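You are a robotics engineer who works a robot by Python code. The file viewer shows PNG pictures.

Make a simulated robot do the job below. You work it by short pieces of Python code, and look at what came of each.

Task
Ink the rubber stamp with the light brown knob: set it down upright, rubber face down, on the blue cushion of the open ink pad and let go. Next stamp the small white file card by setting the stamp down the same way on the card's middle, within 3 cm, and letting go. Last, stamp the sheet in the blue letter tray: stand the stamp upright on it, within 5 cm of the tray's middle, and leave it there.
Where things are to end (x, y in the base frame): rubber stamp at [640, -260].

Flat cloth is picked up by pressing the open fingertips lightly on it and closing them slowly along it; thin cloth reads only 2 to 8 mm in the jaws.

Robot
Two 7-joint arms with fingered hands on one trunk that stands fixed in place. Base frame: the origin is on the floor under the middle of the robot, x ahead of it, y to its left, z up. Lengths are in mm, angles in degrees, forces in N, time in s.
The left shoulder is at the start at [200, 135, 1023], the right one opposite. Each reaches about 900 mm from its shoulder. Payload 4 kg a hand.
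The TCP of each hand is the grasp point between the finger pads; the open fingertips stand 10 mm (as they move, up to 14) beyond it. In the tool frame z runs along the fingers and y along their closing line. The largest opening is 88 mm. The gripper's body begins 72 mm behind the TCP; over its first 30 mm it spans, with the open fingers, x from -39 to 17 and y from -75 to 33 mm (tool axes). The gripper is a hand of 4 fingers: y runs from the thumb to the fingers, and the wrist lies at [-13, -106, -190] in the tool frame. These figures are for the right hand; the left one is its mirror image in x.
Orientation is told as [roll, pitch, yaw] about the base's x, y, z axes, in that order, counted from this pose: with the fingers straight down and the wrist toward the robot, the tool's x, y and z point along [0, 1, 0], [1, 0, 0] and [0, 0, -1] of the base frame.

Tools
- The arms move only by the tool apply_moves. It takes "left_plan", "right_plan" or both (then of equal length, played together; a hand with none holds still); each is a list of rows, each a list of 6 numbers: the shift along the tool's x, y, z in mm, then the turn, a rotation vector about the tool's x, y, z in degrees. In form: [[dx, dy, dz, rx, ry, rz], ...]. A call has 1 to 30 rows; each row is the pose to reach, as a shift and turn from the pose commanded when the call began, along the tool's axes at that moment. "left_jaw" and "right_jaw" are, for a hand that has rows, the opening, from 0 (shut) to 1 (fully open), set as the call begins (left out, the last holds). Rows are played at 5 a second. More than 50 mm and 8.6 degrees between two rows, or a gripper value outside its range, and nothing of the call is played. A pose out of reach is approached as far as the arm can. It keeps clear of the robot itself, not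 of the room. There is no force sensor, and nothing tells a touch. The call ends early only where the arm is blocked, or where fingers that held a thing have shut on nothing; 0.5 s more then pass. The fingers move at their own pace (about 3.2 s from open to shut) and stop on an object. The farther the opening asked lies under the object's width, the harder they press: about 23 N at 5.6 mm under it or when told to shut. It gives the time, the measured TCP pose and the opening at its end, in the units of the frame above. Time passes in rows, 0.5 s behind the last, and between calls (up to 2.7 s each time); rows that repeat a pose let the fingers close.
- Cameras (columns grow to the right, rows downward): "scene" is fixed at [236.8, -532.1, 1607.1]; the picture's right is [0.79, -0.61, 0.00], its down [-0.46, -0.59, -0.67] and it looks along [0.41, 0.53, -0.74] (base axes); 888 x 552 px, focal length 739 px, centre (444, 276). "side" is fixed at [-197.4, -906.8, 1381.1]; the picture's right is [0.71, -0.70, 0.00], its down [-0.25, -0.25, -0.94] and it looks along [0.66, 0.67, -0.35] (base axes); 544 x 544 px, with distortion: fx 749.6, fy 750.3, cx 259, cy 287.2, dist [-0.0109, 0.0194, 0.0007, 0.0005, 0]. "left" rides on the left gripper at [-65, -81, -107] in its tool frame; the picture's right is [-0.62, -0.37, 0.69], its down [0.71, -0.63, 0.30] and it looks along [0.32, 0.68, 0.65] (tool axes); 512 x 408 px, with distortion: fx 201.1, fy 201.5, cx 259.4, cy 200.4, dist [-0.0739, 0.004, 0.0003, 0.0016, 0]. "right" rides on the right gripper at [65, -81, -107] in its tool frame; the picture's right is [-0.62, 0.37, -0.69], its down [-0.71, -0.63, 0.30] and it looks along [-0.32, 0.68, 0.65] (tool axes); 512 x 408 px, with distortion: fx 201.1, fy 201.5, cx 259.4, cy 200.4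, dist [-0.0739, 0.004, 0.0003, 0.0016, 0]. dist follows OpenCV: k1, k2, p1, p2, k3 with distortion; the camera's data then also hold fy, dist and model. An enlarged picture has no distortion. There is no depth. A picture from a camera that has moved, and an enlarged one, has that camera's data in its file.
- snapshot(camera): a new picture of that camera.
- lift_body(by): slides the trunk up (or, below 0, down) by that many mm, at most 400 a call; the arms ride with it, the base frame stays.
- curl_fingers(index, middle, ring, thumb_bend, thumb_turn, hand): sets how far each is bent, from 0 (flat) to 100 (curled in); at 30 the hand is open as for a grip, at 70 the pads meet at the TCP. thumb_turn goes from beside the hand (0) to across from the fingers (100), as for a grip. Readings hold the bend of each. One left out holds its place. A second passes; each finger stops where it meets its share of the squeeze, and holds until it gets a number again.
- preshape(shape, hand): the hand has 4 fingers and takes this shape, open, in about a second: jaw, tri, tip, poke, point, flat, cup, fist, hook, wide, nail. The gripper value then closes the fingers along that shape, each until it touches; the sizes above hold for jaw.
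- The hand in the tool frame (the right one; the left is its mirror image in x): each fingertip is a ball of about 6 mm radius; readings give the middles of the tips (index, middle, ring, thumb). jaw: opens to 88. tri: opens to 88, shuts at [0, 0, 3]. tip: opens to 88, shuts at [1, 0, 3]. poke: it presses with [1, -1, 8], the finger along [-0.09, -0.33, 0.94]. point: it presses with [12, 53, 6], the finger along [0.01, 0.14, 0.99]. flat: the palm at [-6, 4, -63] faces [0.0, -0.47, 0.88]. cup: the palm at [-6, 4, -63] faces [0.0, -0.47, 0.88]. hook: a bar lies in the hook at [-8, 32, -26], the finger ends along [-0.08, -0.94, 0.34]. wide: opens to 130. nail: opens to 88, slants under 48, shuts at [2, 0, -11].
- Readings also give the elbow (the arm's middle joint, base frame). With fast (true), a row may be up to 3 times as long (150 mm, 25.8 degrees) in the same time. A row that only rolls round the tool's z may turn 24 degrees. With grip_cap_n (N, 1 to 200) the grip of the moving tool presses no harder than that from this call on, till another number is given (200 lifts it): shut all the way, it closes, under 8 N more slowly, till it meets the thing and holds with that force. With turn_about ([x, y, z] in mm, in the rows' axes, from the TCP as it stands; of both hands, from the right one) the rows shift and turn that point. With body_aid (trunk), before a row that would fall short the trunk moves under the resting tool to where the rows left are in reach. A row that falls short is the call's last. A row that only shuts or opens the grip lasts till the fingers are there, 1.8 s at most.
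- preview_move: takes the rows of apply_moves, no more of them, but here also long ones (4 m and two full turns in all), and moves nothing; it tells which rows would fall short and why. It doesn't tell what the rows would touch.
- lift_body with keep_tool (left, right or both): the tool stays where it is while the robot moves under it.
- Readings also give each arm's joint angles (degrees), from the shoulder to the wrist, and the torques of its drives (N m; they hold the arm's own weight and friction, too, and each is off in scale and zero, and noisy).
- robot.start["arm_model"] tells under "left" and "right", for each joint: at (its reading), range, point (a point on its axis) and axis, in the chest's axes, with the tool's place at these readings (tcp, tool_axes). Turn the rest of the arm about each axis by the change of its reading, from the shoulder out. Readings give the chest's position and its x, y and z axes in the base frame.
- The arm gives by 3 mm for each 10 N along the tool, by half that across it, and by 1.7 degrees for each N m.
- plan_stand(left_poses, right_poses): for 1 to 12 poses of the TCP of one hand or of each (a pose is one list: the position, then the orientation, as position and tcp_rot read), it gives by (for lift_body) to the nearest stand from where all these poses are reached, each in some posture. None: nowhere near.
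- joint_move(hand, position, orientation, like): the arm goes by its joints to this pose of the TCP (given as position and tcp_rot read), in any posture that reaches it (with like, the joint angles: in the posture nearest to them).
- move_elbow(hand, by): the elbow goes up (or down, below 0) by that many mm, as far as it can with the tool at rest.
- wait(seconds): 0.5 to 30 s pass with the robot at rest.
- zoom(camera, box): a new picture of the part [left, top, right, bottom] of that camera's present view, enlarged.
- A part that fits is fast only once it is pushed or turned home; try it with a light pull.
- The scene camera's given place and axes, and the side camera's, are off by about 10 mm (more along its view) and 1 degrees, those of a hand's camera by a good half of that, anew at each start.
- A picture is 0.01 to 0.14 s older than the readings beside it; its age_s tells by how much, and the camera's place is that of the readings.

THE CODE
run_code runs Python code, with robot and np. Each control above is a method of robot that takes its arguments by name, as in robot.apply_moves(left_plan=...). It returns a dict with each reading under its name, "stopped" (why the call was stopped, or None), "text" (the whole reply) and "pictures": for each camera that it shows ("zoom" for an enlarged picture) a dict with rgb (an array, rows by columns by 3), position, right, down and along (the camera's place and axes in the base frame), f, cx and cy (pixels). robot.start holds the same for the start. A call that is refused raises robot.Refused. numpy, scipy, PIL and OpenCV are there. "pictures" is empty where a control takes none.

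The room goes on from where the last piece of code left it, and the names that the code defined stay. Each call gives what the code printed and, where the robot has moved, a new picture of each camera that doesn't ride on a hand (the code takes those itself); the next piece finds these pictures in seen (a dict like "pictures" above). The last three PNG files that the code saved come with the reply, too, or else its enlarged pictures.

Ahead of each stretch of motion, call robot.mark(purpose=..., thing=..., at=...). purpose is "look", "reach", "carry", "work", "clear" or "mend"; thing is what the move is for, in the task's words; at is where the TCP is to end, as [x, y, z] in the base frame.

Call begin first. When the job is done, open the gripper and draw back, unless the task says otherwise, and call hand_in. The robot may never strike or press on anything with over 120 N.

Request:
begin()

```text
The code runs in /workdir/runs/start0.
clock: 0.0
left_position: [613.1, 156.0, 1108.8]
left_tcp_rot: [0.0, 0.1, -0.1]
left_finger_gap: 87.4
left_shape: jaw
left_bend: [30.0, 30.0, 30.0, 30.0, 97.0]
left_fingertips: [[-5.1, 48.8, 1.9], [8.4, 50.1, 3.4], [22.5, 50.1, 0.2], [-0.3, -50.7, 0.4]]
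left_joint angles: [-0.1, -6.3, -5.8, 118.3, 5.7, 31.3, -9.8]
left_joint torques: [-0.16, -4.67, -0.42, -7.32, 0.02, -0.41, 0.08]
left_elbow: [199.4, 138.4, 1386.4]
right_position: [401.5, -225.8, 1076.1]
right_tcp_rot: [0.0, 0.1, -0.1]
right_finger_gap: 87.6
right_shape: jaw
right_bend: [30.0, 30.0, 30.0, 30.0, 97.0]
right_fingertips: [[5.2, 49.1, 1.6], [-9.5, 49.8, 2.4], [-22.9, 50.6, 0.2], [0.2, -49.6, 1.4]]
right_joint angles: [13.5, -37.6, -18.1, 144.2, 11.2, 40.2, -37.7]
right_joint torques: [0.17, 2.65, 0.86, -6.06, 0.19, -0.41, 0.03]
right_elbow: [12.4, -103.4, 1325.8]
trunk travel left (down, up): [-478.0, 292.0]
chest position: [200.5, -0.3, 1021.3]
chest axes: [[1.0, -0.0002, -0.0009], [0.0002, 1.0, 0.0], [0.0009, 0.0, 1.0]]
at 0 s; pictures: scene, side
```

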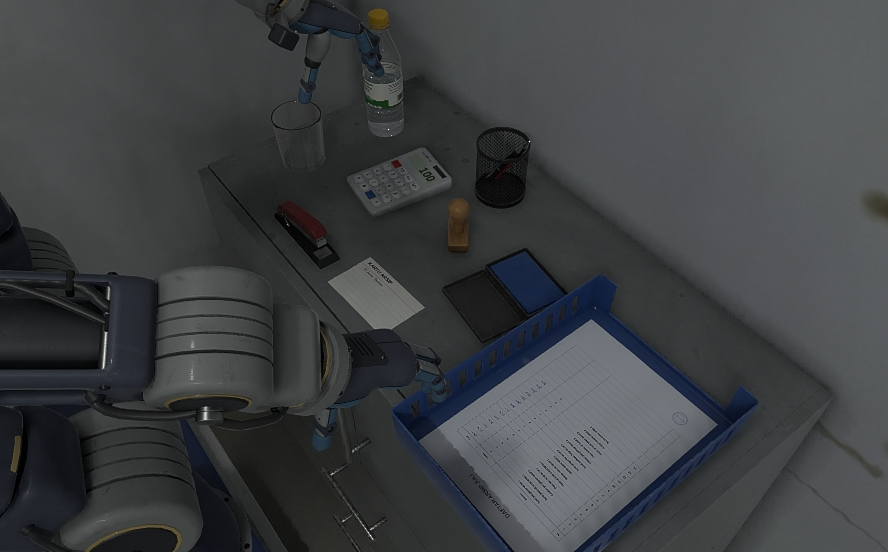

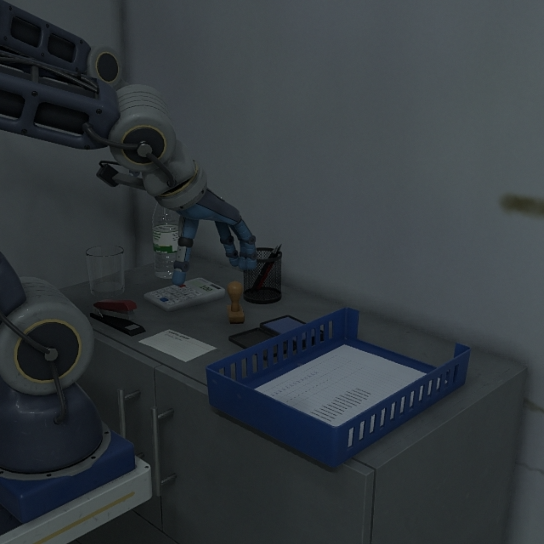

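```python
from PIL import Image
import cv2
S=robot.start
print(S.keys())
for k,p in S['pictures'].items():
    print(k,{a:b for a,b in p.items() if a!='rgb'})
print(S['arm_model'])
def save(p,name,g=0.7):
    a=p['rgb'].astype(float)/255
    Image.fromarray((np.clip(a**g*1.15,0,1)*255).astype(np.uint8)).save(name)
z1=robot.zoom(camera='scene',box=[400,180,520,270])['pictures']['zoom']
save(z1,'z1.png')
z2=robot.zoom(camera='side',box=[190,260,290,360])['pictures']['zoom']
save(z2,'z2.png')
for p in (z1,z2): print({a:b for a,b in p.items() if a!='rgb'},p['rgb'].shape)
```

```text
dict_keys(['stopped', 'text', 'clock', 'left_position', 'left_tcp_rot', 'left_finger_gap', 'left_shape', 'left_bend', 'left_fingertips', 'left_joint angles', 'left_joint torques', 'left_elbow', 'right_position', 'right_tcp_rot', 'right_finger_gap', 'right_shape', 'right_bend', 'right_fingertips', 'right_joint angles', 'right_joint torques', 'right_elbow', 'trunk travel left (down, up)', 'chest position', 'chest axes', 'pictures', 'arm_model'])
scene {'position': array([ 236.8, -532.1, 1607.1]), 'right': array([ 0.7905, -0.6125,  0.    ]), 'down': array([-0.4558, -0.5883, -0.6679]), 'along': array([ 0.4091,  0.528 , -0.7442]), 'f': 738.6, 'cx': 444.0, 'cy': 276.0, 'age_s': 0.124}
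right {'position': array([ 320.5, -161.3, 1185.4]), 'right': array([ 0.3686, -0.6217,  0.6911]), 'down': array([-0.6304, -0.7136, -0.3057]), 'along': array([ 0.6832, -0.323 , -0.6549]), 'f': 201.1, 'cx': 259.4, 'cy': 200.4, 'fy': 201.5, 'dist': array([-0.0739,  0.004 ,  0.0003,  0.0016,  0.    ]), 'model': 'radial', 'age_s': 0.025}
left {'position': array([ 532.2,   91.8, 1216.1]), 'right': array([-0.3697, -0.6195, -0.6924]), 'down': array([-0.6301,  0.7148, -0.3032]), 'along': array([ 0.6828,  0.3242, -0.6548]), 'f': 201.1, 'cx': 259.4, 'cy': 200.4, 'fy': 201.5, 'dist': array([-0.0739,  0.004 ,  0.0003,  0.0016,  0.    ]), 'model': 'radial', 'age_s': 0.041}
side {'position': array([-197.4, -906.8, 1381.1]), 'right': array([ 0.7125, -0.7017,  0.    ]), 'down': array([-0.2482, -0.252 , -0.9354]), 'along': array([ 0.6564,  0.6664, -0.3537]), 'f': 749.6, 'cx': 259.0, 'cy': 287.2, 'fy': 750.3, 'dist': array([-0.0109,  0.0194,  0.0007,  0.0005,  0.    ]), 'model': 'radial', 'age_s': 0.092}
{'left': {'at': [-0.06, -6.3, -5.79, 118.27, 5.66, 31.27, -9.79], 'range': [[-124.0, 124.0], [-84.0, 118.0], [-147.0, 147.0], [2.0, 147.0], [-164.0, 164.0], [-115.0, 115.0], [-172.0, 172.0]], 'point': [[-0.8, 135.0, -149.5], [-0.9, 135.0, 0.5], [-12.8, 135.0, 107.9], [-4.2, 138.8, 362.7], [104.0, 149.5, 358.8], [304.7, 168.6, 277.6], [346.8, 168.6, 221.7]], 'axis': [[-0.0009, 0.0, 1.0], [0.001, 1.0, 0.0], [0.1107, -0.0001, -0.9939], [-0.0993, 0.995, -0.0112], [-0.9233, -0.0879, 0.3738], [-0.1353, 0.9855, -0.1025], [-0.6026, 0.0002, 0.798]], 'slides': [False, False, False, False, False, False, False], 'tcp': [410.8, 156.0, 87.9], 'tool_axes': [[0.0004, 1.0, 0.0], [1.0, -0.0004, 0.001], [0.001, 0.0, -1.0]]}, 'right': {'at': [13.45, -37.59, -18.14, 144.19, 11.24, 40.16, -37.72], 'range': [[-124.0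, 124.0], [-84.0, 118.0], [-147.0, 147.0], [2.0, 147.0], [-164.0, 164.0], [-115.0, 115.0], [-172.0, 172.0]], 'point': [[-0.8, -135.0, -149.5], [-0.9, -135.0, 0.5], [-65.1, -119.6, 86.1], [-190.5, -101.5, 307.3], [-94.9, -153.2, 310.9], [93.7, -239.0, 245.1], [135.8, -239.0, 189.3]], 'axis': [[0.0009, 0.0, -1.0], [0.2326, 0.9726, 0.0002], [-0.5939, 0.1419, 0.7919], [0.4608, 0.8669, 0.1903], [0.8675, -0.3947, -0.3027], [0.4885, 0.7909, 0.3686], [0.6024, -0.0001, -0.7982]], 'slides': [False, False, False, False, False, False, False], 'tcp': [199.7, -226.4, 55.4], 'tool_axes': [[0.0002, 1.0, 0.0], [1.0, -0.0002, 0.0008], [0.0008, 0.0, -1.0]]}}
{'position': array([ 236.8, -532.1, 1607.1]), 'right': array([ 0.7905, -0.6125,  0.    ]), 'down': array([-0.4558, -0.5883, -0.6679]), 'along': array([ 0.4091,  0.528 , -0.7442]), 'f': 4530.0, 'cx': 345.9, 'cy': 588.8, 'age_s': 0.124} (552, 888, 3)
{'position': array([-197.4, -906.8, 1381.1]), 'right': array([ 0.7125, -0.7017,  0.    ]), 'down': array([-0.2482, -0.252 , -0.9354]), 'along': array([ 0.6564,  0.6664, -0.3537]), 'f': 4080.1, 'cx': 375.3, 'cy': 148.1, 'age_s': 0.092} (544, 544, 3)
at 0 s; pictures: z1.png, z2.png
```

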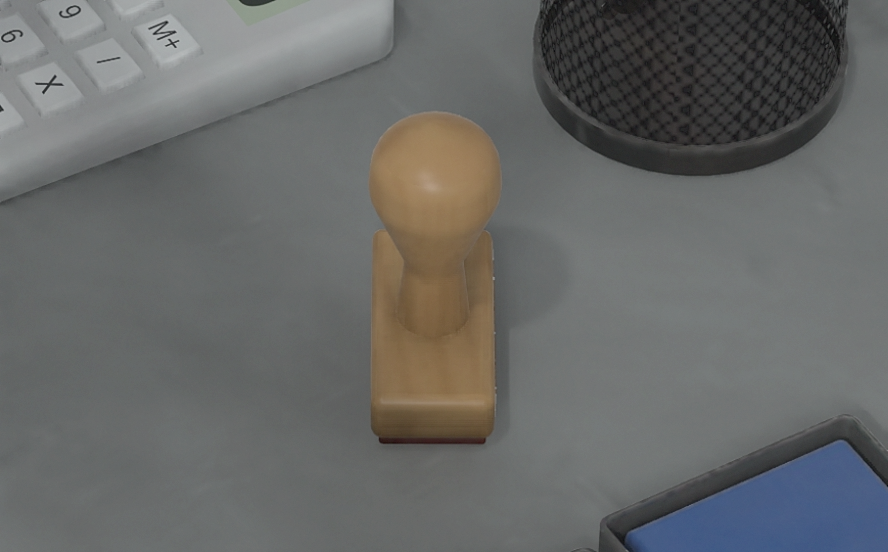

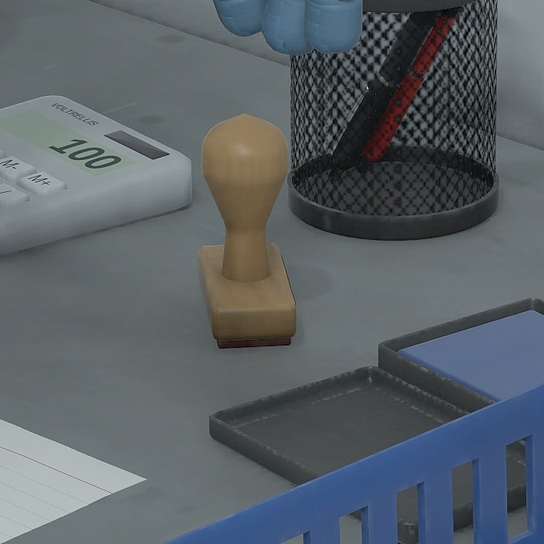

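```python
for k in ('left','right'):
    p=robot.snapshot(camera=k)['pictures'][k]
    globals()['p0_'+k]=p
    a=p['rgb'].astype(float)/255
    Image.fromarray((np.clip(a**0.7*1.15,0,1)*255).astype(np.uint8)).resize((1024,816),Image.LANCZOS).save(k+'.png')
p=S['pictures']['scene']
a=p['rgb'].astype(float)/255
Image.fromarray((np.clip(a**0.7*1.15,0,1)*255).astype(np.uint8)).resize((1776,1104),Image.LANCZOS).save('scene.png')
```

```text
at 0 s; pictures: left.png, right.png, scene.png
```

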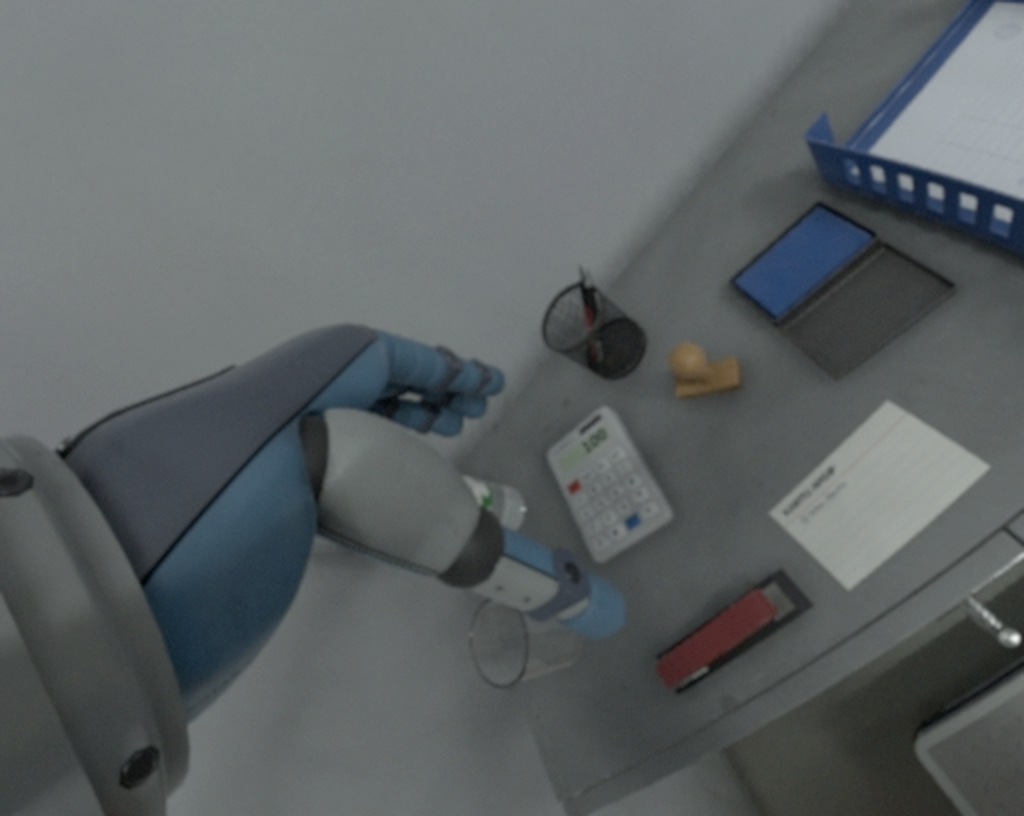

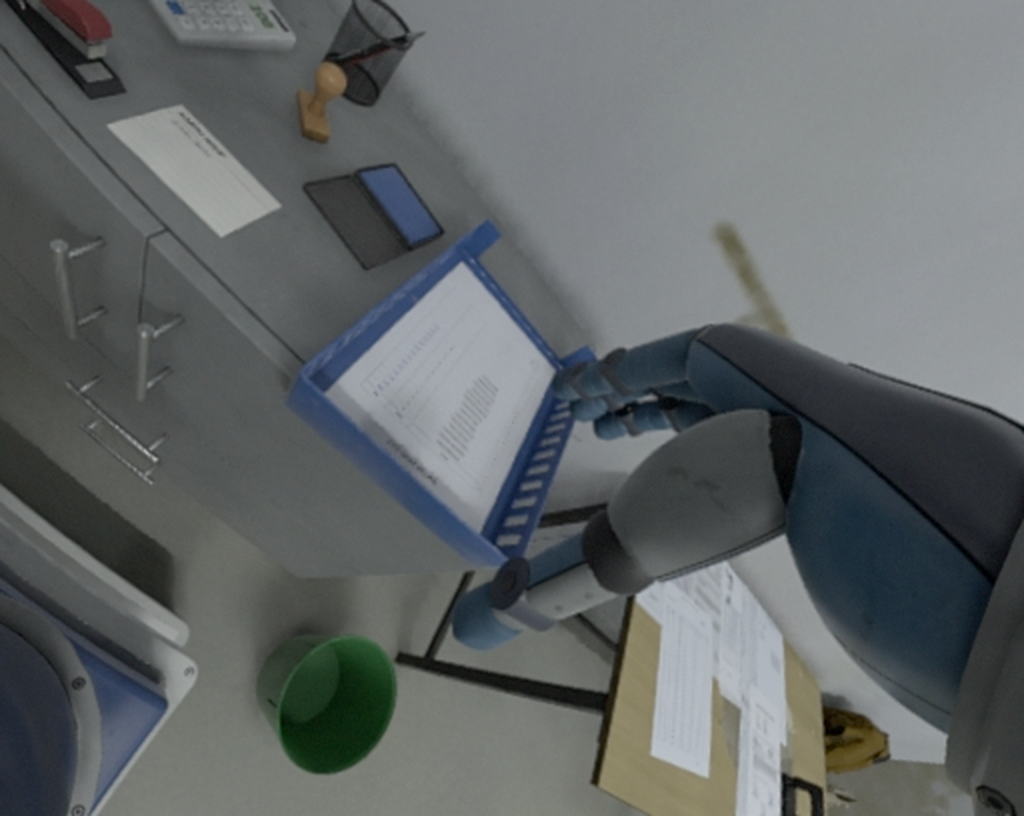

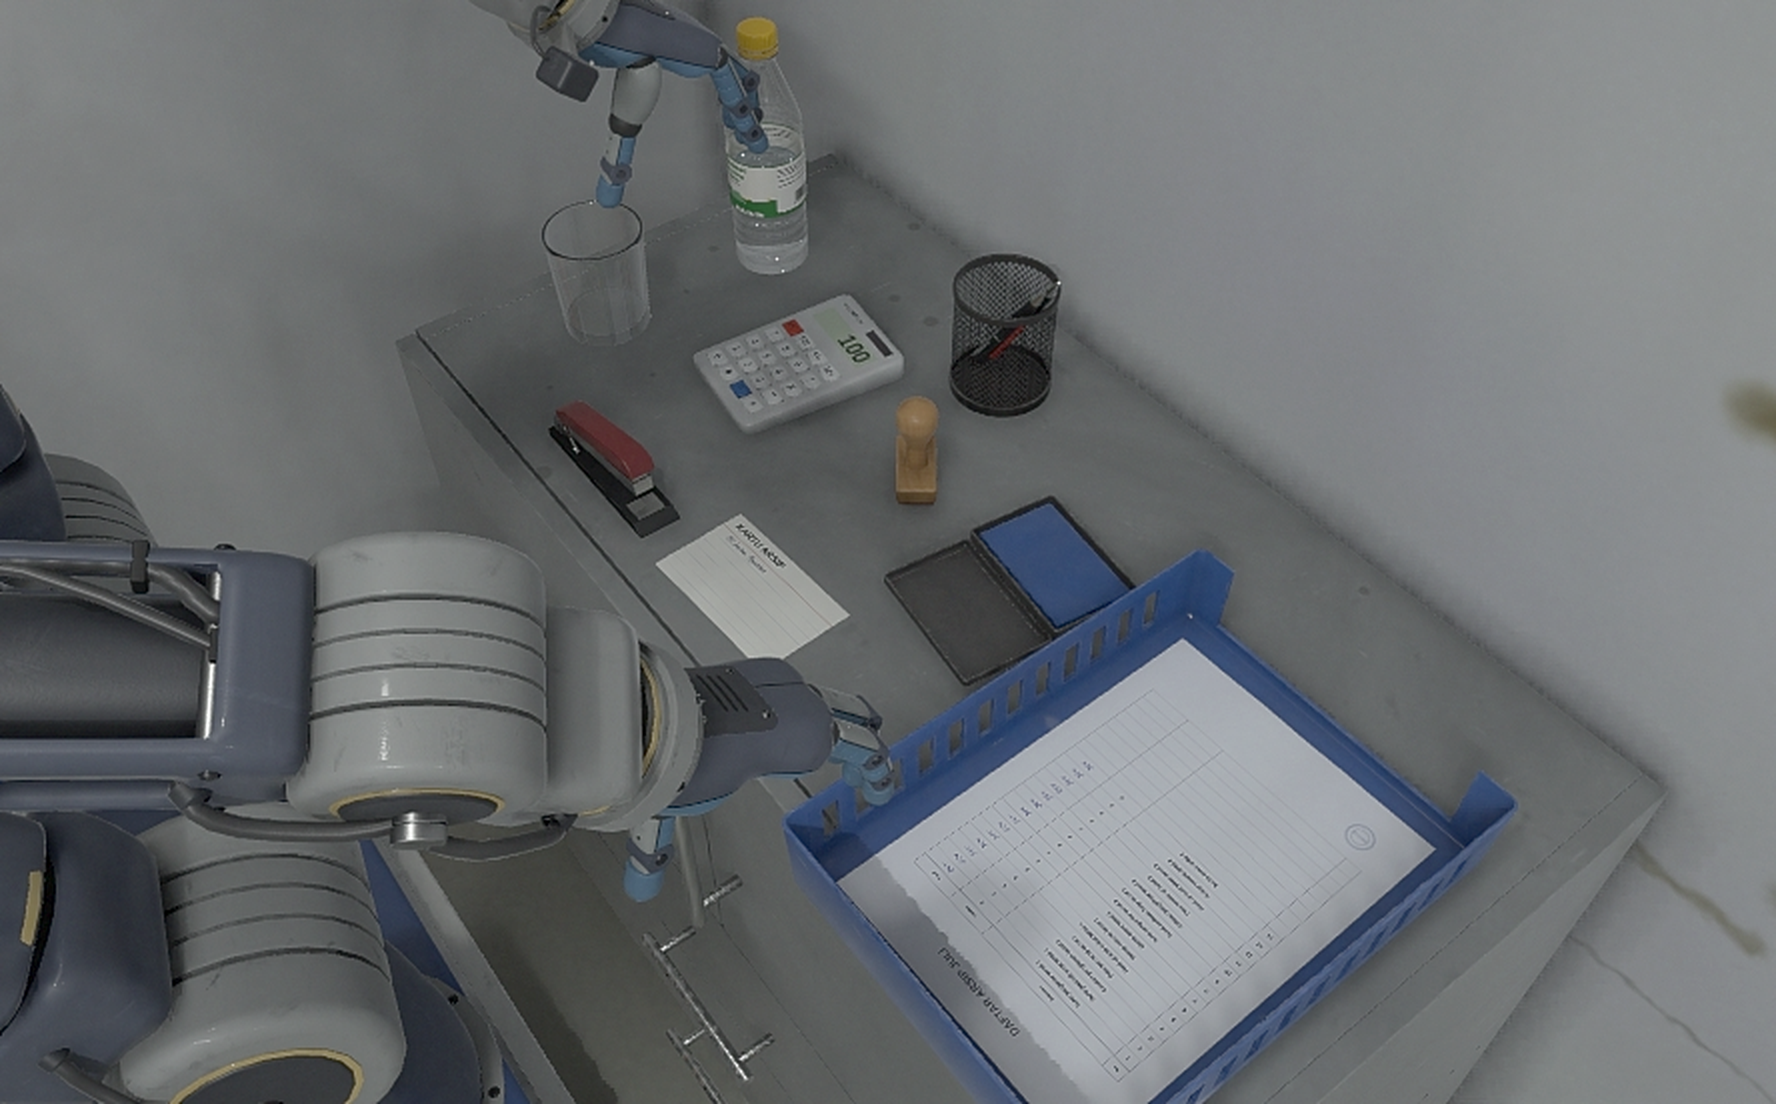

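```python
Z={}
def zm(name,cam,box):
    p=robot.zoom(camera=cam,box=box)['pictures']['zoom']; p['cam']=cam
    Z[name]=p; save(p,name+'.png'); print(name,p['rgb'].shape,p['f'],p['cx'],p['cy'],p['position'],p['along'])
    return p
z1['cam']='scene';z2['cam']='side';Z['z1']=z1;Z['z2']=z2
zm('sA','scene',[315,190,585,358])
zm('dA','side',[125,230,325,430])
zm('lA','left',[300,90,510,300])
```

```text
sA (552, 888, 3) 2426.8 424.3 282.6 [ 236.8 -532.1 1607.1] [ 0.4091  0.528  -0.7442]
dA (544, 544, 3) 2037.4 364.5 155.7 [-197.4 -906.8 1381.1] [ 0.6564  0.6664 -0.3537]
lA (410, 512, 3) 330.6 -22.6 216.5 [ 532.2   91.8 1216.1] [ 0.6828  0.3242 -0.6548]
at 0 s; pictures: sA.png, dA.png, lA.png
```

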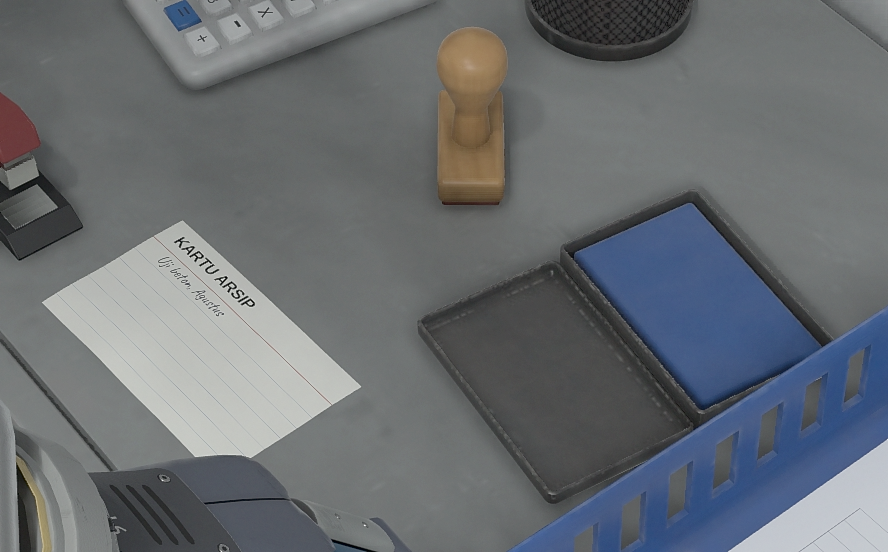

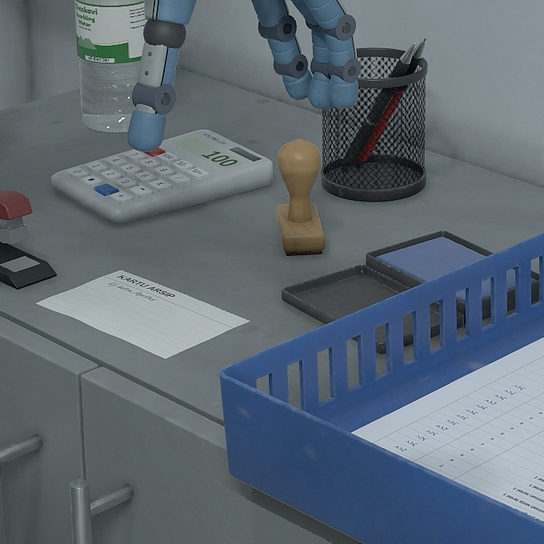

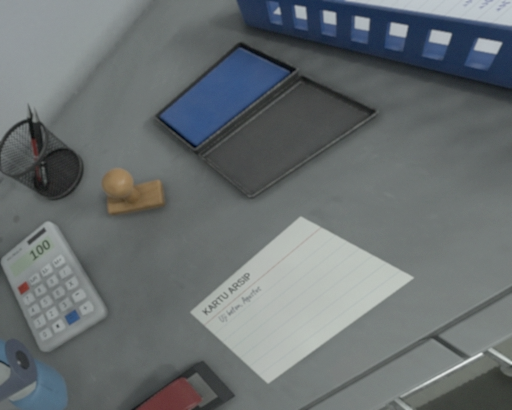

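```python
zm('rA','right',[40,10,240,170])
zm('rB','right',[120,100,330,290])
zm('sB','scene',[370,260,780,552])
```

```text
rA (410, 512, 3) 393.0 546.6 468.9 [ 320.5 -161.3 1185.4] [ 0.6832 -0.323  -0.6549]
rB (410, 512, 3) 408.9 333.5 216.9 [ 320.5 -161.3 1185.4] [ 0.6832 -0.323  -0.6549]
sB (552, 888, 3) 1396.2 196.4 30.2 [ 236.8 -532.1 1607.1] [ 0.4091  0.528  -0.7442]
at 0 s; pictures: rA.png, rB.png, sB.png
```

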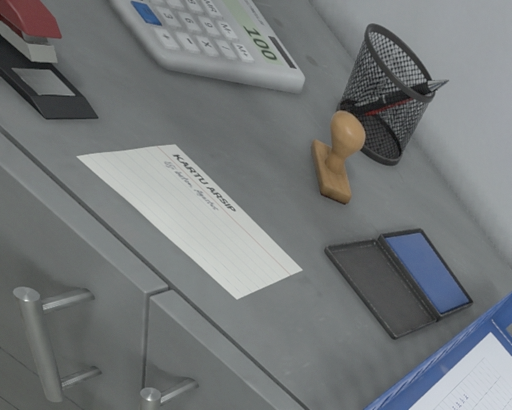

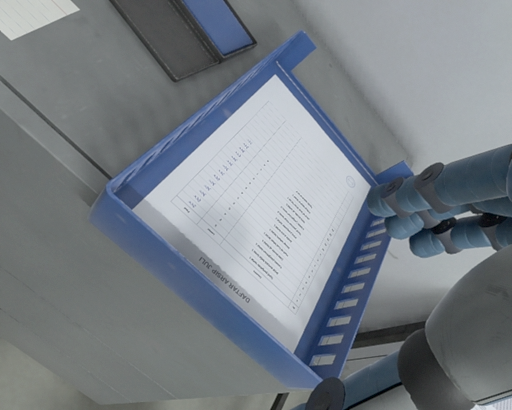

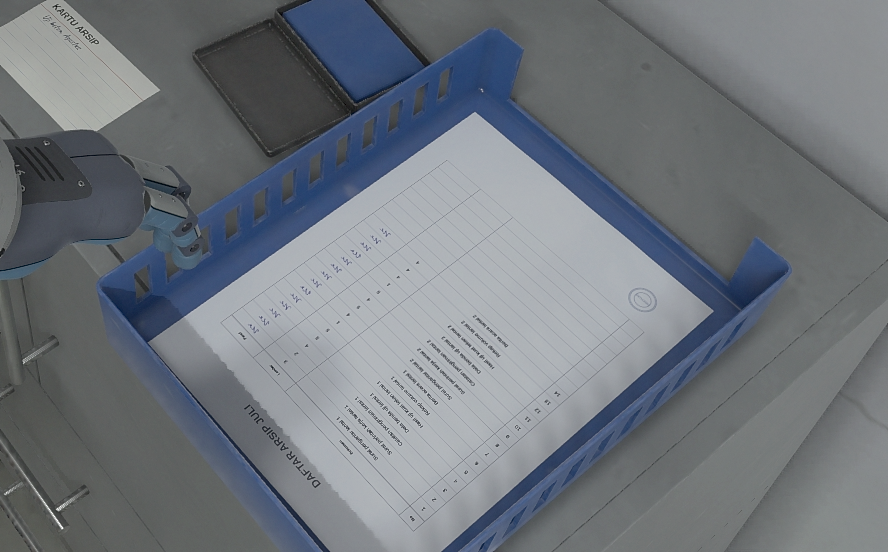

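```python
from scipy.spatial.transform import Rotation as Rot
R0=np.array([[0,1,0],[1,0,0],[0,0,-1.]]).T
def Rtool(rpy): return Rot.from_euler('xyz',rpy,degrees=True).as_matrix()@R0
def proj(p,X):
    d=np.asarray(X)-p['position']; z=d@p['along']
    return np.array([p['cx']+p['f']*(d@p['right'])/z,p['cy']+p['f']*(d@p['down'])/z])
def tips(r,h): return [np.array(r[h+'_position'])+Rtool(r[h+'_tcp_rot'])@np.array(t) for t in r[h+'_fingertips']]
def mark(name,pts,out=None,pf=proj):
    p=Z[name];a=(np.clip((p['rgb']/255.)**0.7*1.15,0,1)*255).astype(np.uint8).copy()
    for X in pts:
        u=pf(p,X); cv2.circle(a,(int(round(u[0])),int(round(u[1]))),3,(255,0,0),-1)
    Image.fromarray(a).save(out or name+'.png')
zm('sF','scene',[295,345,475,457]); mark('sF',tips(S,'right'))
zm('dF','side',[165,205,265,305]); mark('dF',tips(S,'right'))
zm('sG','scene',[260,10,420,110]); mark('sG',tips(S,'left'))
for n,h in (('sF','right'),('dF','right'),('sG','left')): print(n,[proj(Z[n],t).round(1) for t in tips(S,h)])
```

```text
sF (552, 888, 3) 3640.2 734.8 -340.1 [ 236.8 -532.1 1607.1] [ 0.4091  0.528  -0.7442]
dF (544, 544, 3) 4073.1 511.1 446.9 [-197.4 -906.8 1381.1] [ 0.6564  0.6664 -0.3537]
sG (552, 888, 3) 4077.0 1018.1 1468.3 [ 236.8 -532.1 1607.1] [ 0.4091  0.528  -0.7442]
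sF [array([612.8,  81.7]), array([665.6, 136.6]), array([715.4, 177.8]), array([152.5, 398.1])]
dF [array([430. , 254.3]), array([474. , 270.3]), array([515.3, 273.4]), array([128.5, 352. ])]
sG [array([648.3, 293.2]), array([619.7, 270.9]), array([583.7, 231.2]), array([247.6, 434. ])]
at 0 s; pictures: sF.png, dF.png, sG.png
```

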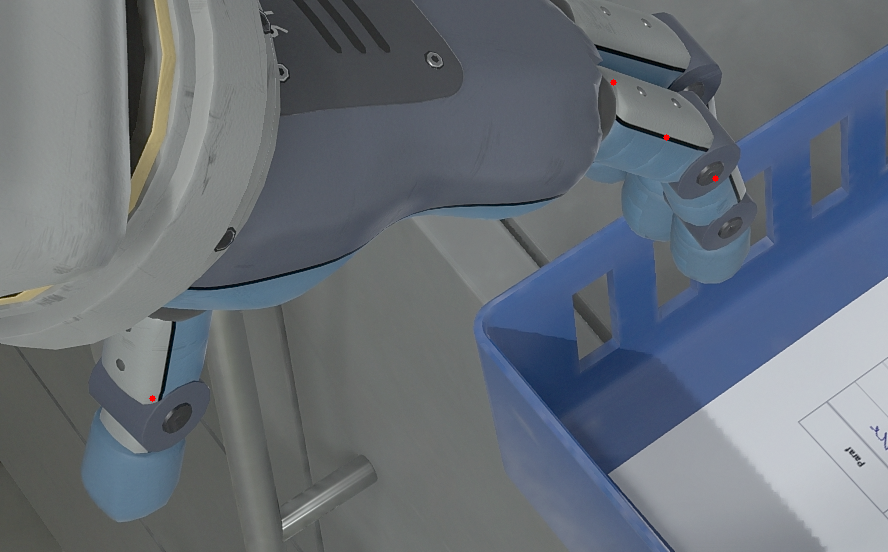

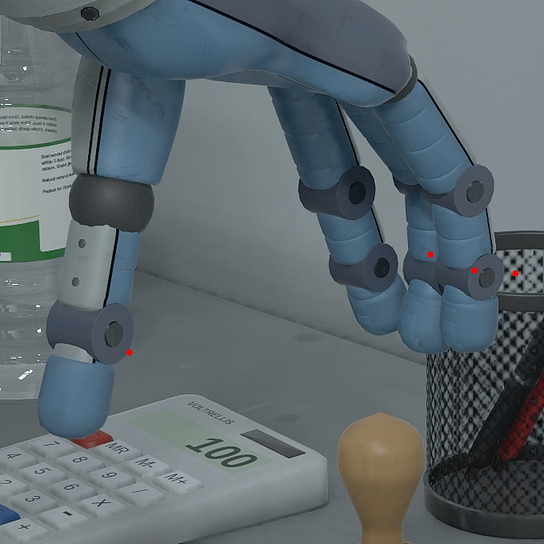

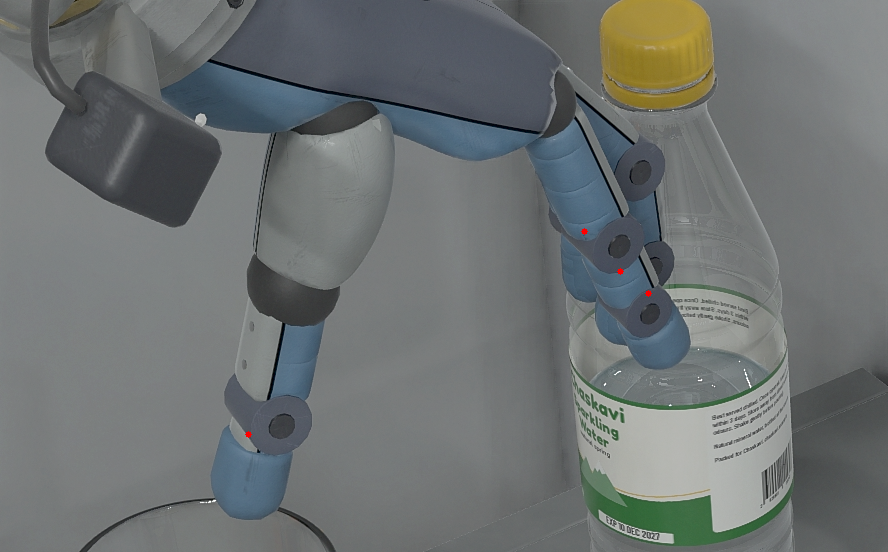

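```python
from scipy.optimize import least_squares
obs={
'cA':{'sA':(182,221),'dA':(120,270),'lA':(190,313),'rA':(175,145)},
'cB':{'sA':(361,387),'dA':(250,321),'lA':(301,216),'rA':(303,270)},
'cC':{'dA':(166,358),'lA':(414,278),'rA':(237,299)},
'cD':{'sA':(42,302),'dA':(36,303),'lA':(268,383),'rA':(77,156)},
'knob':{'z1':(435,178),'z2':(245,158),'lA':(118,184),'rA':(347,131)},
'p1':{'sA':(692,203),'dA':(442,237),'lA':(158,117),'rA':(421,233)},
'p2':{'sA':(574,253),'dA':(377,256),'lA':(196,146),'rA':(385,238)},
'p3':{'sA':(702,409),'lA':(291,72),'rA':(440,313)},
'p4':{'lA':(240,47),'rA':(469,301)},
'l1':{'sA':(419,323),'dA':(282,290),'lA':(250,197),'rA':(325,248)},
'l2':{'sA':(551,495),'lA':(377,112),'rA':(393,337)},
'sh1':{'sB':(475,112),'rB':(275,74)},
'ring':{'sB':(642,300),'rB':(351,182)},
'tr1':{'sF':(478,318),'dA':(222,372),'rB':(107,187)},
'eq':{'sA':(182,13),'dA':(106,188),'lA':(72,317),'rA':(146,12)},
}
fixed=[]
tr=tips(S,'right');tl=tips(S,'left')
fixed+= [('sF',tr[3],(125,490)),('sF',tr[2],(708,255)),('sF',tr[1],(655,212)),
 ('dF',tr[3],(72,410)),('dF',tr[0],(382,308)),('dF',tr[1],(425,326)),('dF',tr[2],(469,326)),
 ('sG',tl[3],(246,492)),('sG',tl[0],(663,342)),('sG',tl[1],(622,318)),('sG',tl[2],(588,275))]
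cams=['scene','side','left','right']
corr={c:np.zeros(6) for c in cams}
def campose(p,c=None):
    c=corr[p['cam']] if c is None else c
    R=np.array([p['right'],p['down'],p['along']]).T
    return p['position']+R@c[:3], R@Rot.from_rotvec(np.radians(c[3:])).as_matrix()
def projc(p,X,c=None):
    t,R=campose(p,c); d=R.T@(np.asarray(X)-t)
    return np.array([p['cx']+p['f']*d[0]/d[2],p['cy']+p['f']*d[1]/d[2]])
def ray(p,uv):
    t,R=campose(p); d=R@np.array([(uv[0]-p['cx'])/p['f'],(uv[1]-p['cy'])/p['f'],1]); return t,d/np.linalg.norm(d)
def onz(n,uv,z):
    t,d=ray(Z[n],uv); return t+d*(z-t[2])/d[2]
def tri(o):
    A=np.zeros((3,3));b=np.zeros(3)
    for n,uv in o.items():
        t,d=ray(Z[n],uv);M=np.eye(3)-np.outer(d,d);A+=M;b+=M@t
    return np.linalg.solve(A,b)
def bundle(verbose=True):
    names=list(obs)
    x0=np.concatenate([np.concatenate([corr[c] for c in cams])]+[tri(obs[n]) for n in names])
    def res(x,show=False):
        cc={c:x[6*i:6*i+6] for i,c in enumerate(cams)};P={n:x[24+3*i:27+3*i] for i,n in enumerate(names)}
        r=[]
        for c in cams:
            s=1 if c in('scene','side') else .55
            r+=list(cc[c]/(np.array([7,7,12,.7,.7,.7])*s))
        for n in names:
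            for im,uv in obs[n].items():
                p=Z[im];e=projc(p,P[n],cc[p['cam']])-uv
                sg=max(1.0,p['f']/2000)*(2 if n in('knob','tr1','eq') else 1)
                r+=list(e/sg)
                if show and np.abs(e/sg).max()>1.5: print(n,im,e.round(1))
        for im,X,uv in fixed:
            p=Z[im];e=projc(p,X,cc[p['cam']])-uv; sg=1.5*p['f']/np.linalg.norm(X-p['position'])
            r+=list(e/sg)
            if show: print(im,(e/sg*1.5).round(1),'mm')
        for g in (['cA','cB','cC','cD'],['p1','p2','p3','p4'],['l1','l2'],['sh1','ring']):
            zz=np.array([P[n][2] for n in g]); r+=list((zz-zz.mean())/.3)
        return np.array(r)
    s=least_squares(res,x0,loss='soft_l1')
    if verbose: res(s.x,True)
    for i,c in enumerate(cams): corr[c]=s.x[6*i:6*i+6]
    P={n:s.x[24+3*i:27+3*i] for i,n in enumerate(names)}
    cov=np.linalg.inv(s.jac.T@s.jac); sd=np.sqrt(np.diag(cov))
    for c in cams: print(c,corr[c].round(2))
    for i,n in enumerate(names): print(n,P[n].round(1),sd[24+3*i:27+3*i].round(1))
    return P
P=bundle()
for a,b in (('cA','cB'),('cB','cC'),('cC','cD'),('cD','cA'),('p1','p2'),('p2','p3'),('p3','p4'),('p4','p1')): print(a,b,np.linalg.norm(P[a]-P[b]).round(1))
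```

```text
p2 dA [-2.   0.8]
l2 rA [ 1.6 -0.6]
sF [ 0.8 -1.9] mm
sF [-0.9  0.3] mm
sF [-0.3  0.3] mm
dF [ 0.8 -0.1] mm
dF [-0.4  0.4] mm
dF [-0.1 -0.1] mm
dF [-0.6  0.6] mm
sG [ 0.6 -1.9] mm
sG [-2.  0.] mm
sG [0.9 0.3] mm
sG [0.5 0.9] mm
scene [  5.25 -10.69   7.77   0.16  -0.35  -0.39]
side [-0.22 -0.53 10.03  0.77  0.69  0.19]
left [3.33 1.07 0.79 0.07 0.2  0.7 ]
right [-9.09 -3.05  4.33  0.08  0.02  0.49]
cA [615.1 135.9 821.4] [2.5 3.4 3.7]
cB [621.9   9.3 821.4] [2.6 2.8 3.6]
cC [546.7   5.5 821.4] [2.3 2.8 3.6]
cD [540.1 132.  821.4] [2.3 3.4 3.7]
knob [740.9  87.7 882.2] [3.4 3.5 3.9]
p1 [795.   -2.4 834.3] [3.5 2.9 3.8]
p2 [734.3   5.4 834.4] [3.1 2.9 3.8]
p3 [720.6 -93.1 834.3] [3.  2.6 3.8]
p4 [ 782.  -100.9  834.4] [3.5 2.7 3.8]
l1 [659.5  18.8 828.1] [2.7 2.9 3.7]
l2 [646.1 -86.6 828.1] [2.6 2.6 3.7]
sh1 [ 786.5 -147.1  827.6] [4.  2.8 4.6]
ring [ 762.  -322.6  827.6] [3.9 2.6 4.6]
tr1 [ 474.  -131.9  884.5] [1.9 2.3 3. ]
eq [683.5 237.3 836.4] [3.7 5.1 4.9]
cA cB 126.7
cB cC 75.3
cC cD 126.6
cD cA 75.1
p1 p2 61.1
p2 p3 99.4
p3 p4 61.9
p4 p1 99.4
at 0 s; pictures: none, as the robot has not moved
```

```python
T=821.2
print('rubber front',onz('z1',(380,443),T),onz('z1',(486,443),T),onz('z2',(218,348),T),onz('z2',(291,345),T))
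print(tri({'z1':(380,443),'z2':(218,348)}),tri({'z1':(486,443),'z2':(291,345)}))
for uv in((373,231),(492,231),(495,402),(371,402)): print(onz('z1',uv,T+16))
print('cup base',onz('z1',(693,175),T),onz('z1',(533,50),T+5),onz('z1',(848,45),T+5))
zm('sC','scene',[450,115,560,215])
zm('dB','side',[250,300,480,440])
zm('lB','left',[390,0,511,110])
```

```text
rubber front [714.33181541  73.50462575 821.2       ] [734.67747474  58.03279442 821.2       ] [714.23285325  73.4993542  821.2       ] [734.29358835  57.22682273 821.2       ]
[714.34986291  73.57881214 821.13697705] [735.10633502  58.29847635 820.66377591]
[747.75881237 119.99294043 837.2       ]
[771.15323921 102.20256705 837.2       ]
[734.93941302  55.50465778 837.2       ]
[711.42470278  73.38641067 837.2       ]
cup base [835.71234961 100.39474788 821.2       ] [829.69775765 158.25080722 826.2       ] [896.35259723 110.03592544 826.2       ]
sC (552, 888, 3) 4077.0 107.3 888.7 [ 236.8 -532.1 1607.1] [ 0.4091  0.528  -0.7442]
dB (544, 544, 3) 1772.3 21.2 76.3 [-197.4 -906.8 1381.1] [ 0.6564  0.6664 -0.3537]
lB (410, 512, 3) 482.5 -305.9 636.7 [ 532.2   91.8 1216.1] [ 0.6828  0.3242 -0.6548]
at 0 s; pictures: sC.png, dB.png, lB.png
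```

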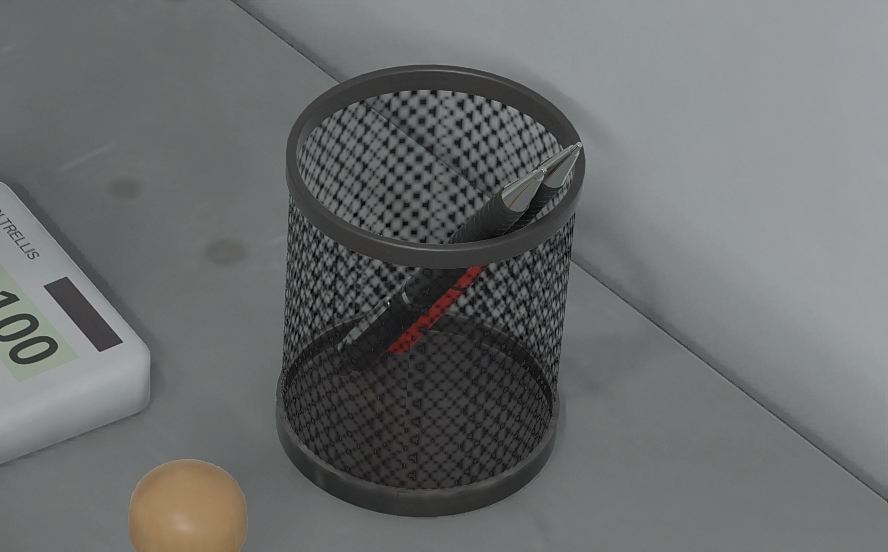

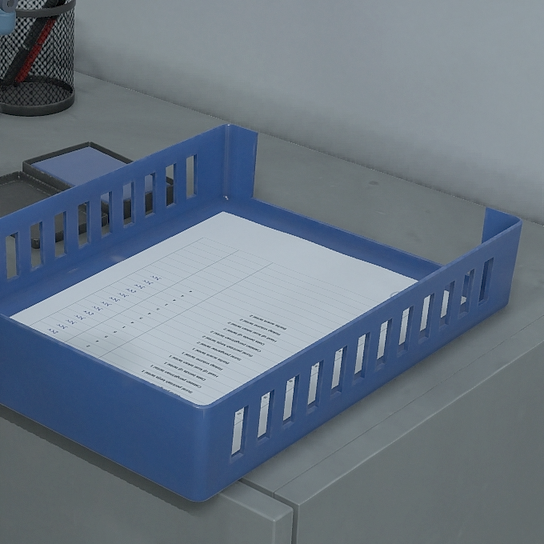

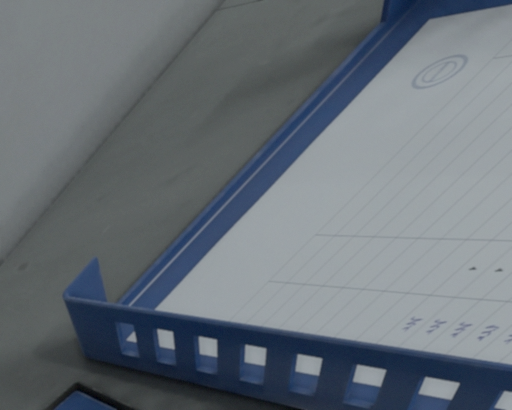

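```python
obs['sh1']['dB']=(223,211); obs['ring']['lB']=(440,72)
obs['sh2']={'sB':(714,311),'lB':(429,19)}
obs['sh3']={'sB':(512,218),'lB':(315,234),'dB':(272,263)}
obs['sh4']={'sB':(480,189),'lB':(268,281)}
obs['ru1']={'z1':(380,443),'z2':(218,348)}
obs['ru2']={'z1':(486,443),'z2':(291,345)}
P=bundle()
print('tray corners',tri({'sB':(493,29),'dB':(228,124),'lB':(64,295)}),tri({'sB':(791,267),'dB':(521,222)}),onz('dB',(205,409),884))
def pose(r,h='left'): return np.array(r[h+'_position']),Rtool(r[h+'_tcp_rot'])
def rows(p0,Rc,path):
    return [list(Rc.T@(np.array(p)-p0))+list(Rot.from_matrix(Rc.T@R).as_rotvec(degrees=True)) for p,R in path]
p0,Rc=pose(S)
Y=-50
path=[([741,88,950],Y),([741,88,881],Y),([750,20,930],Y+15),([758,-48,894],Y+30),([670,10,930],Y+35),([581,71,881],Y+41),([600,-50,985],Y+25),([640,-260,985],Y+10),([640,-260,886],Y+10)]
print(robot.preview_move(left_plan=rows(p0,Rc,[(p,Rtool([0,0,y])) for p,y in path]))['text'])
```

```text
p2 dA [-2.1  1.1]
l2 rA [ 1.8 -0.6]
sF [ 0.8 -2. ] mm
sF [-0.9  0.2] mm
sF [-0.3  0.3] mm
dF [ 0.8 -0.1] mm
dF [-0.4  0.5] mm
dF [-0.1  0. ] mm
dF [-0.6  0.8] mm
sG [ 0.6 -1.9] mm
sG [-2.1 -0. ] mm
sG [0.9 0.2] mm
sG [0.5 0.9] mm
scene [  5.12 -10.55   7.76   0.17  -0.34  -0.39]
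side [ 0.04 -1.32  9.36  0.73  0.68  0.1 ]
left [2.93 2.08 1.93 0.11 0.27 0.61]
right [-9.6  -2.85  5.61  0.15 -0.05  0.53]
cA [615.5 136.4 820.6] [2.4 3.  3.4]
cB [622.3   9.8 820.7] [2.4 2.5 3.3]
cC [547.1   6.  820.6] [2.2 2.6 3.3]
cD [540.4 132.5 820.7] [2.2 3.  3.3]
knob [741.4  88.2 881.5] [3.3 3.3 3.8]
p1 [795.6  -1.9 833.5] [3.3 2.7 3.6]
p2 [734.8   5.9 833.7] [2.9 2.7 3.6]
p3 [721.1 -92.7 833.6] [2.9 2.4 3.5]
p4 [ 782.5 -100.4  833.6] [3.4 2.5 3.6]
l1 [659.9  19.3 827.4] [2.5 2.6 3.4]
l2 [646.5 -86.2 827.4] [2.5 2.3 3.4]
sh1 [ 788.6 -146.   824.7] [3.5 2.5 3.7]
ring [ 763.6 -321.9  824.7] [3.4 2.5 3.7]
tr1 [ 474.2 -131.7  884.1] [1.9 2.1 2.8]
eq [683.9 238.  835.5] [3.5 4.6 4.6]
sh2 [ 793.9 -355.2  825.2] [3.7 2.6 3.9]
sh3 [ 743.4 -226.7  825. ] [3.1 2.3 3.5]
sh4 [ 742.9 -196.6  825.4] [3.1 2.3 3.6]
ru1 [714.7  74.  820.5] [3.2 3.4 4. ]
ru2 [735.4  58.7 820.1] [3.4 3.4 4.1]
tray corners [ 810.50497113 -129.66122386  884.70588697] [ 816.48144837 -375.84477583  881.47137697] [ 474.06883105 -382.19744168  884.        ]
every row is in reach
left fingertips at the last pose, as now bent (base frame): [[674.0, -295.0, 885.0], [684.0, -285.0, 884.0], [693.0, -275.0, 887.0], [601.0, -228.0, 886.0]]
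at 0 s; pictures: scene, side
```

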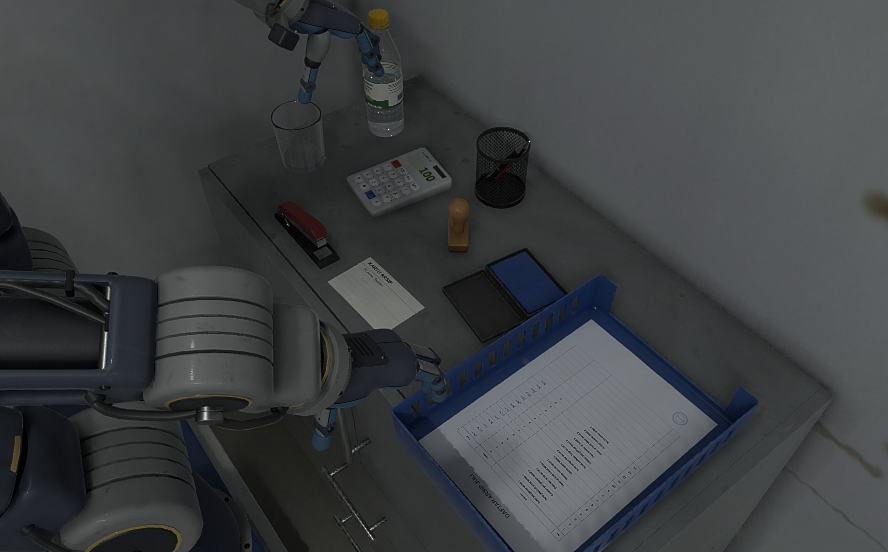

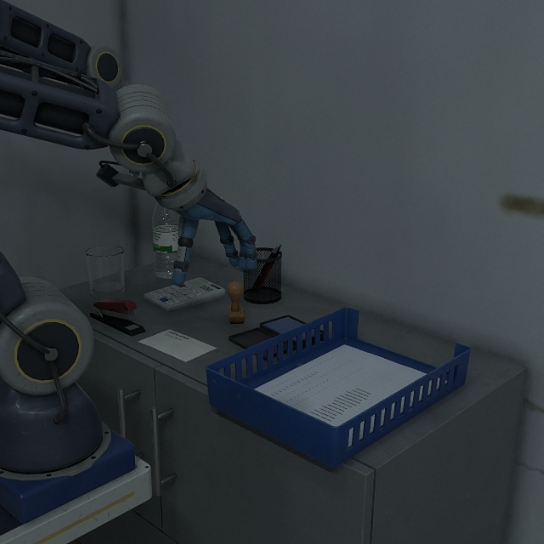

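```python
from scipy.interpolate import BPoly
cmd={'p':np.array(S['left_position']),'yaw':0.0}
def bez(pts,yaw1,n,yspan=(0,1)):
    pts=np.array([cmd['p']]+[np.array(q,float) for q in pts])
    B=BPoly(pts[:,None,:],[0,1]); u=np.linspace(0,1,600); c=B(u)
    s=np.r_[0,np.cumsum(np.linalg.norm(np.diff(c,axis=0),axis=1))]; s/=s[-1]
    t=np.arange(1,n+1)/n; e=t*t*(3-2*t)
    ty=np.clip((t-yspan[0])/(yspan[1]-yspan[0]),0,1); ey=ty*ty*(3-2*ty)
    return [(B(np.interp(a,s,u)),cmd['yaw']+(yaw1-cmd['yaw'])*b) for a,b in zip(e,ey)]
def show(r):
    for k in ('stopped','clock','left_position','left_tcp_rot','left_finger_gap','left_bend','left_fingertips','left_joint angles','left_joint torques','left_elbow','chest position'): print(k,r.get(k))
def play(path,**kw):
    pl=rows(cmd['p'],Rtool([0,0,cmd['yaw']]),[(p,Rtool([0,0,y])) for p,y in path])
    r=robot.apply_moves(left_plan=[[float(v) for v in q] for q in pl],**kw)
    cmd['p']=np.array(path[-1][0],float);cmd['yaw']=path[-1][1]
    show(r);print('cmd',cmd);return r
robot.mark(purpose='reach',thing='rubber stamp',at=[740,87,880])
r=robot.preshape(shape='tri',hand='left'); show(r)
r1=play(bez([[730,92,1030],[740,87,928]],-50,12,(0,.9)),left_jaw=0.72)
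zm('lC','left',[200,120,400,280]); zm('sD','scene',[385,140,545,260]); zm('dC','side',[180,230,290,340])
```

```text
stopped None
clock 0.9
left_position [612.6, 156.0, 1109.1]
left_tcp_rot [0.0, 0.2, -0.1]
left_finger_gap 86.5
left_bend [31.0, 30.0, 92.0, 30.0, 97.0]
left_fingertips [[-6.9, 48.8, 2.0], [6.5, 50.0, 2.0], [21.5, -6.4, -42.6], [-0.3, -50.7, 0.4]]
left_joint angles [-0.1, -6.4, -5.8, 118.3, 5.6, 31.4, -9.7]
left_joint torques [-0.1, -4.57, -0.25, -7.46, 0.0, -0.42, 0.06]
left_elbow [199.4, 138.4, 1386.4]
chest position [200.5, -0.2, 1021.3]
stopped None
clock 4.4
left_position [737.6, 86.9, 928.8]
left_tcp_rot [-0.1, 0.1, -49.9]
left_finger_gap 60.6
left_bend [41.0, 42.0, 95.0, 43.0, 99.0]
left_fingertips [[-6.8, 37.5, 3.2], [6.2, 36.4, 2.9], [21.2, -6.0, -46.1], [1.0, -37.4, 2.1]]
left_joint angles [9.9, 31.8, 6.6, 101.1, 49.8, 34.9, -93.5]
left_joint torques [0.12, -12.62, 0.24, -5.84, 0.26, 0.03, 0.04]
left_elbow [420.1, 168.0, 1308.7]
chest position [200.7, -0.2, 1021.3]
cmd {'p': array([740.,  87., 928.]), 'yaw': np.float64(-50.0)}
lC (410, 512, 3) 491.0 149.8 206.0 [ 636.1  109.7 1036.9] [ 0.6875 -0.3124 -0.6556]
sD (552, 888, 3) 3397.5 347.4 625.6 [ 236.8 -532.1 1607.1] [ 0.4091  0.528  -0.7442]
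dC (544, 544, 3) 3707.8 390.8 282.9 [-197.4 -906.8 1381.1] [ 0.6564  0.6664 -0.3537]
at 4 s; pictures: scene, side, lC.png, sD.png, dC.png
```

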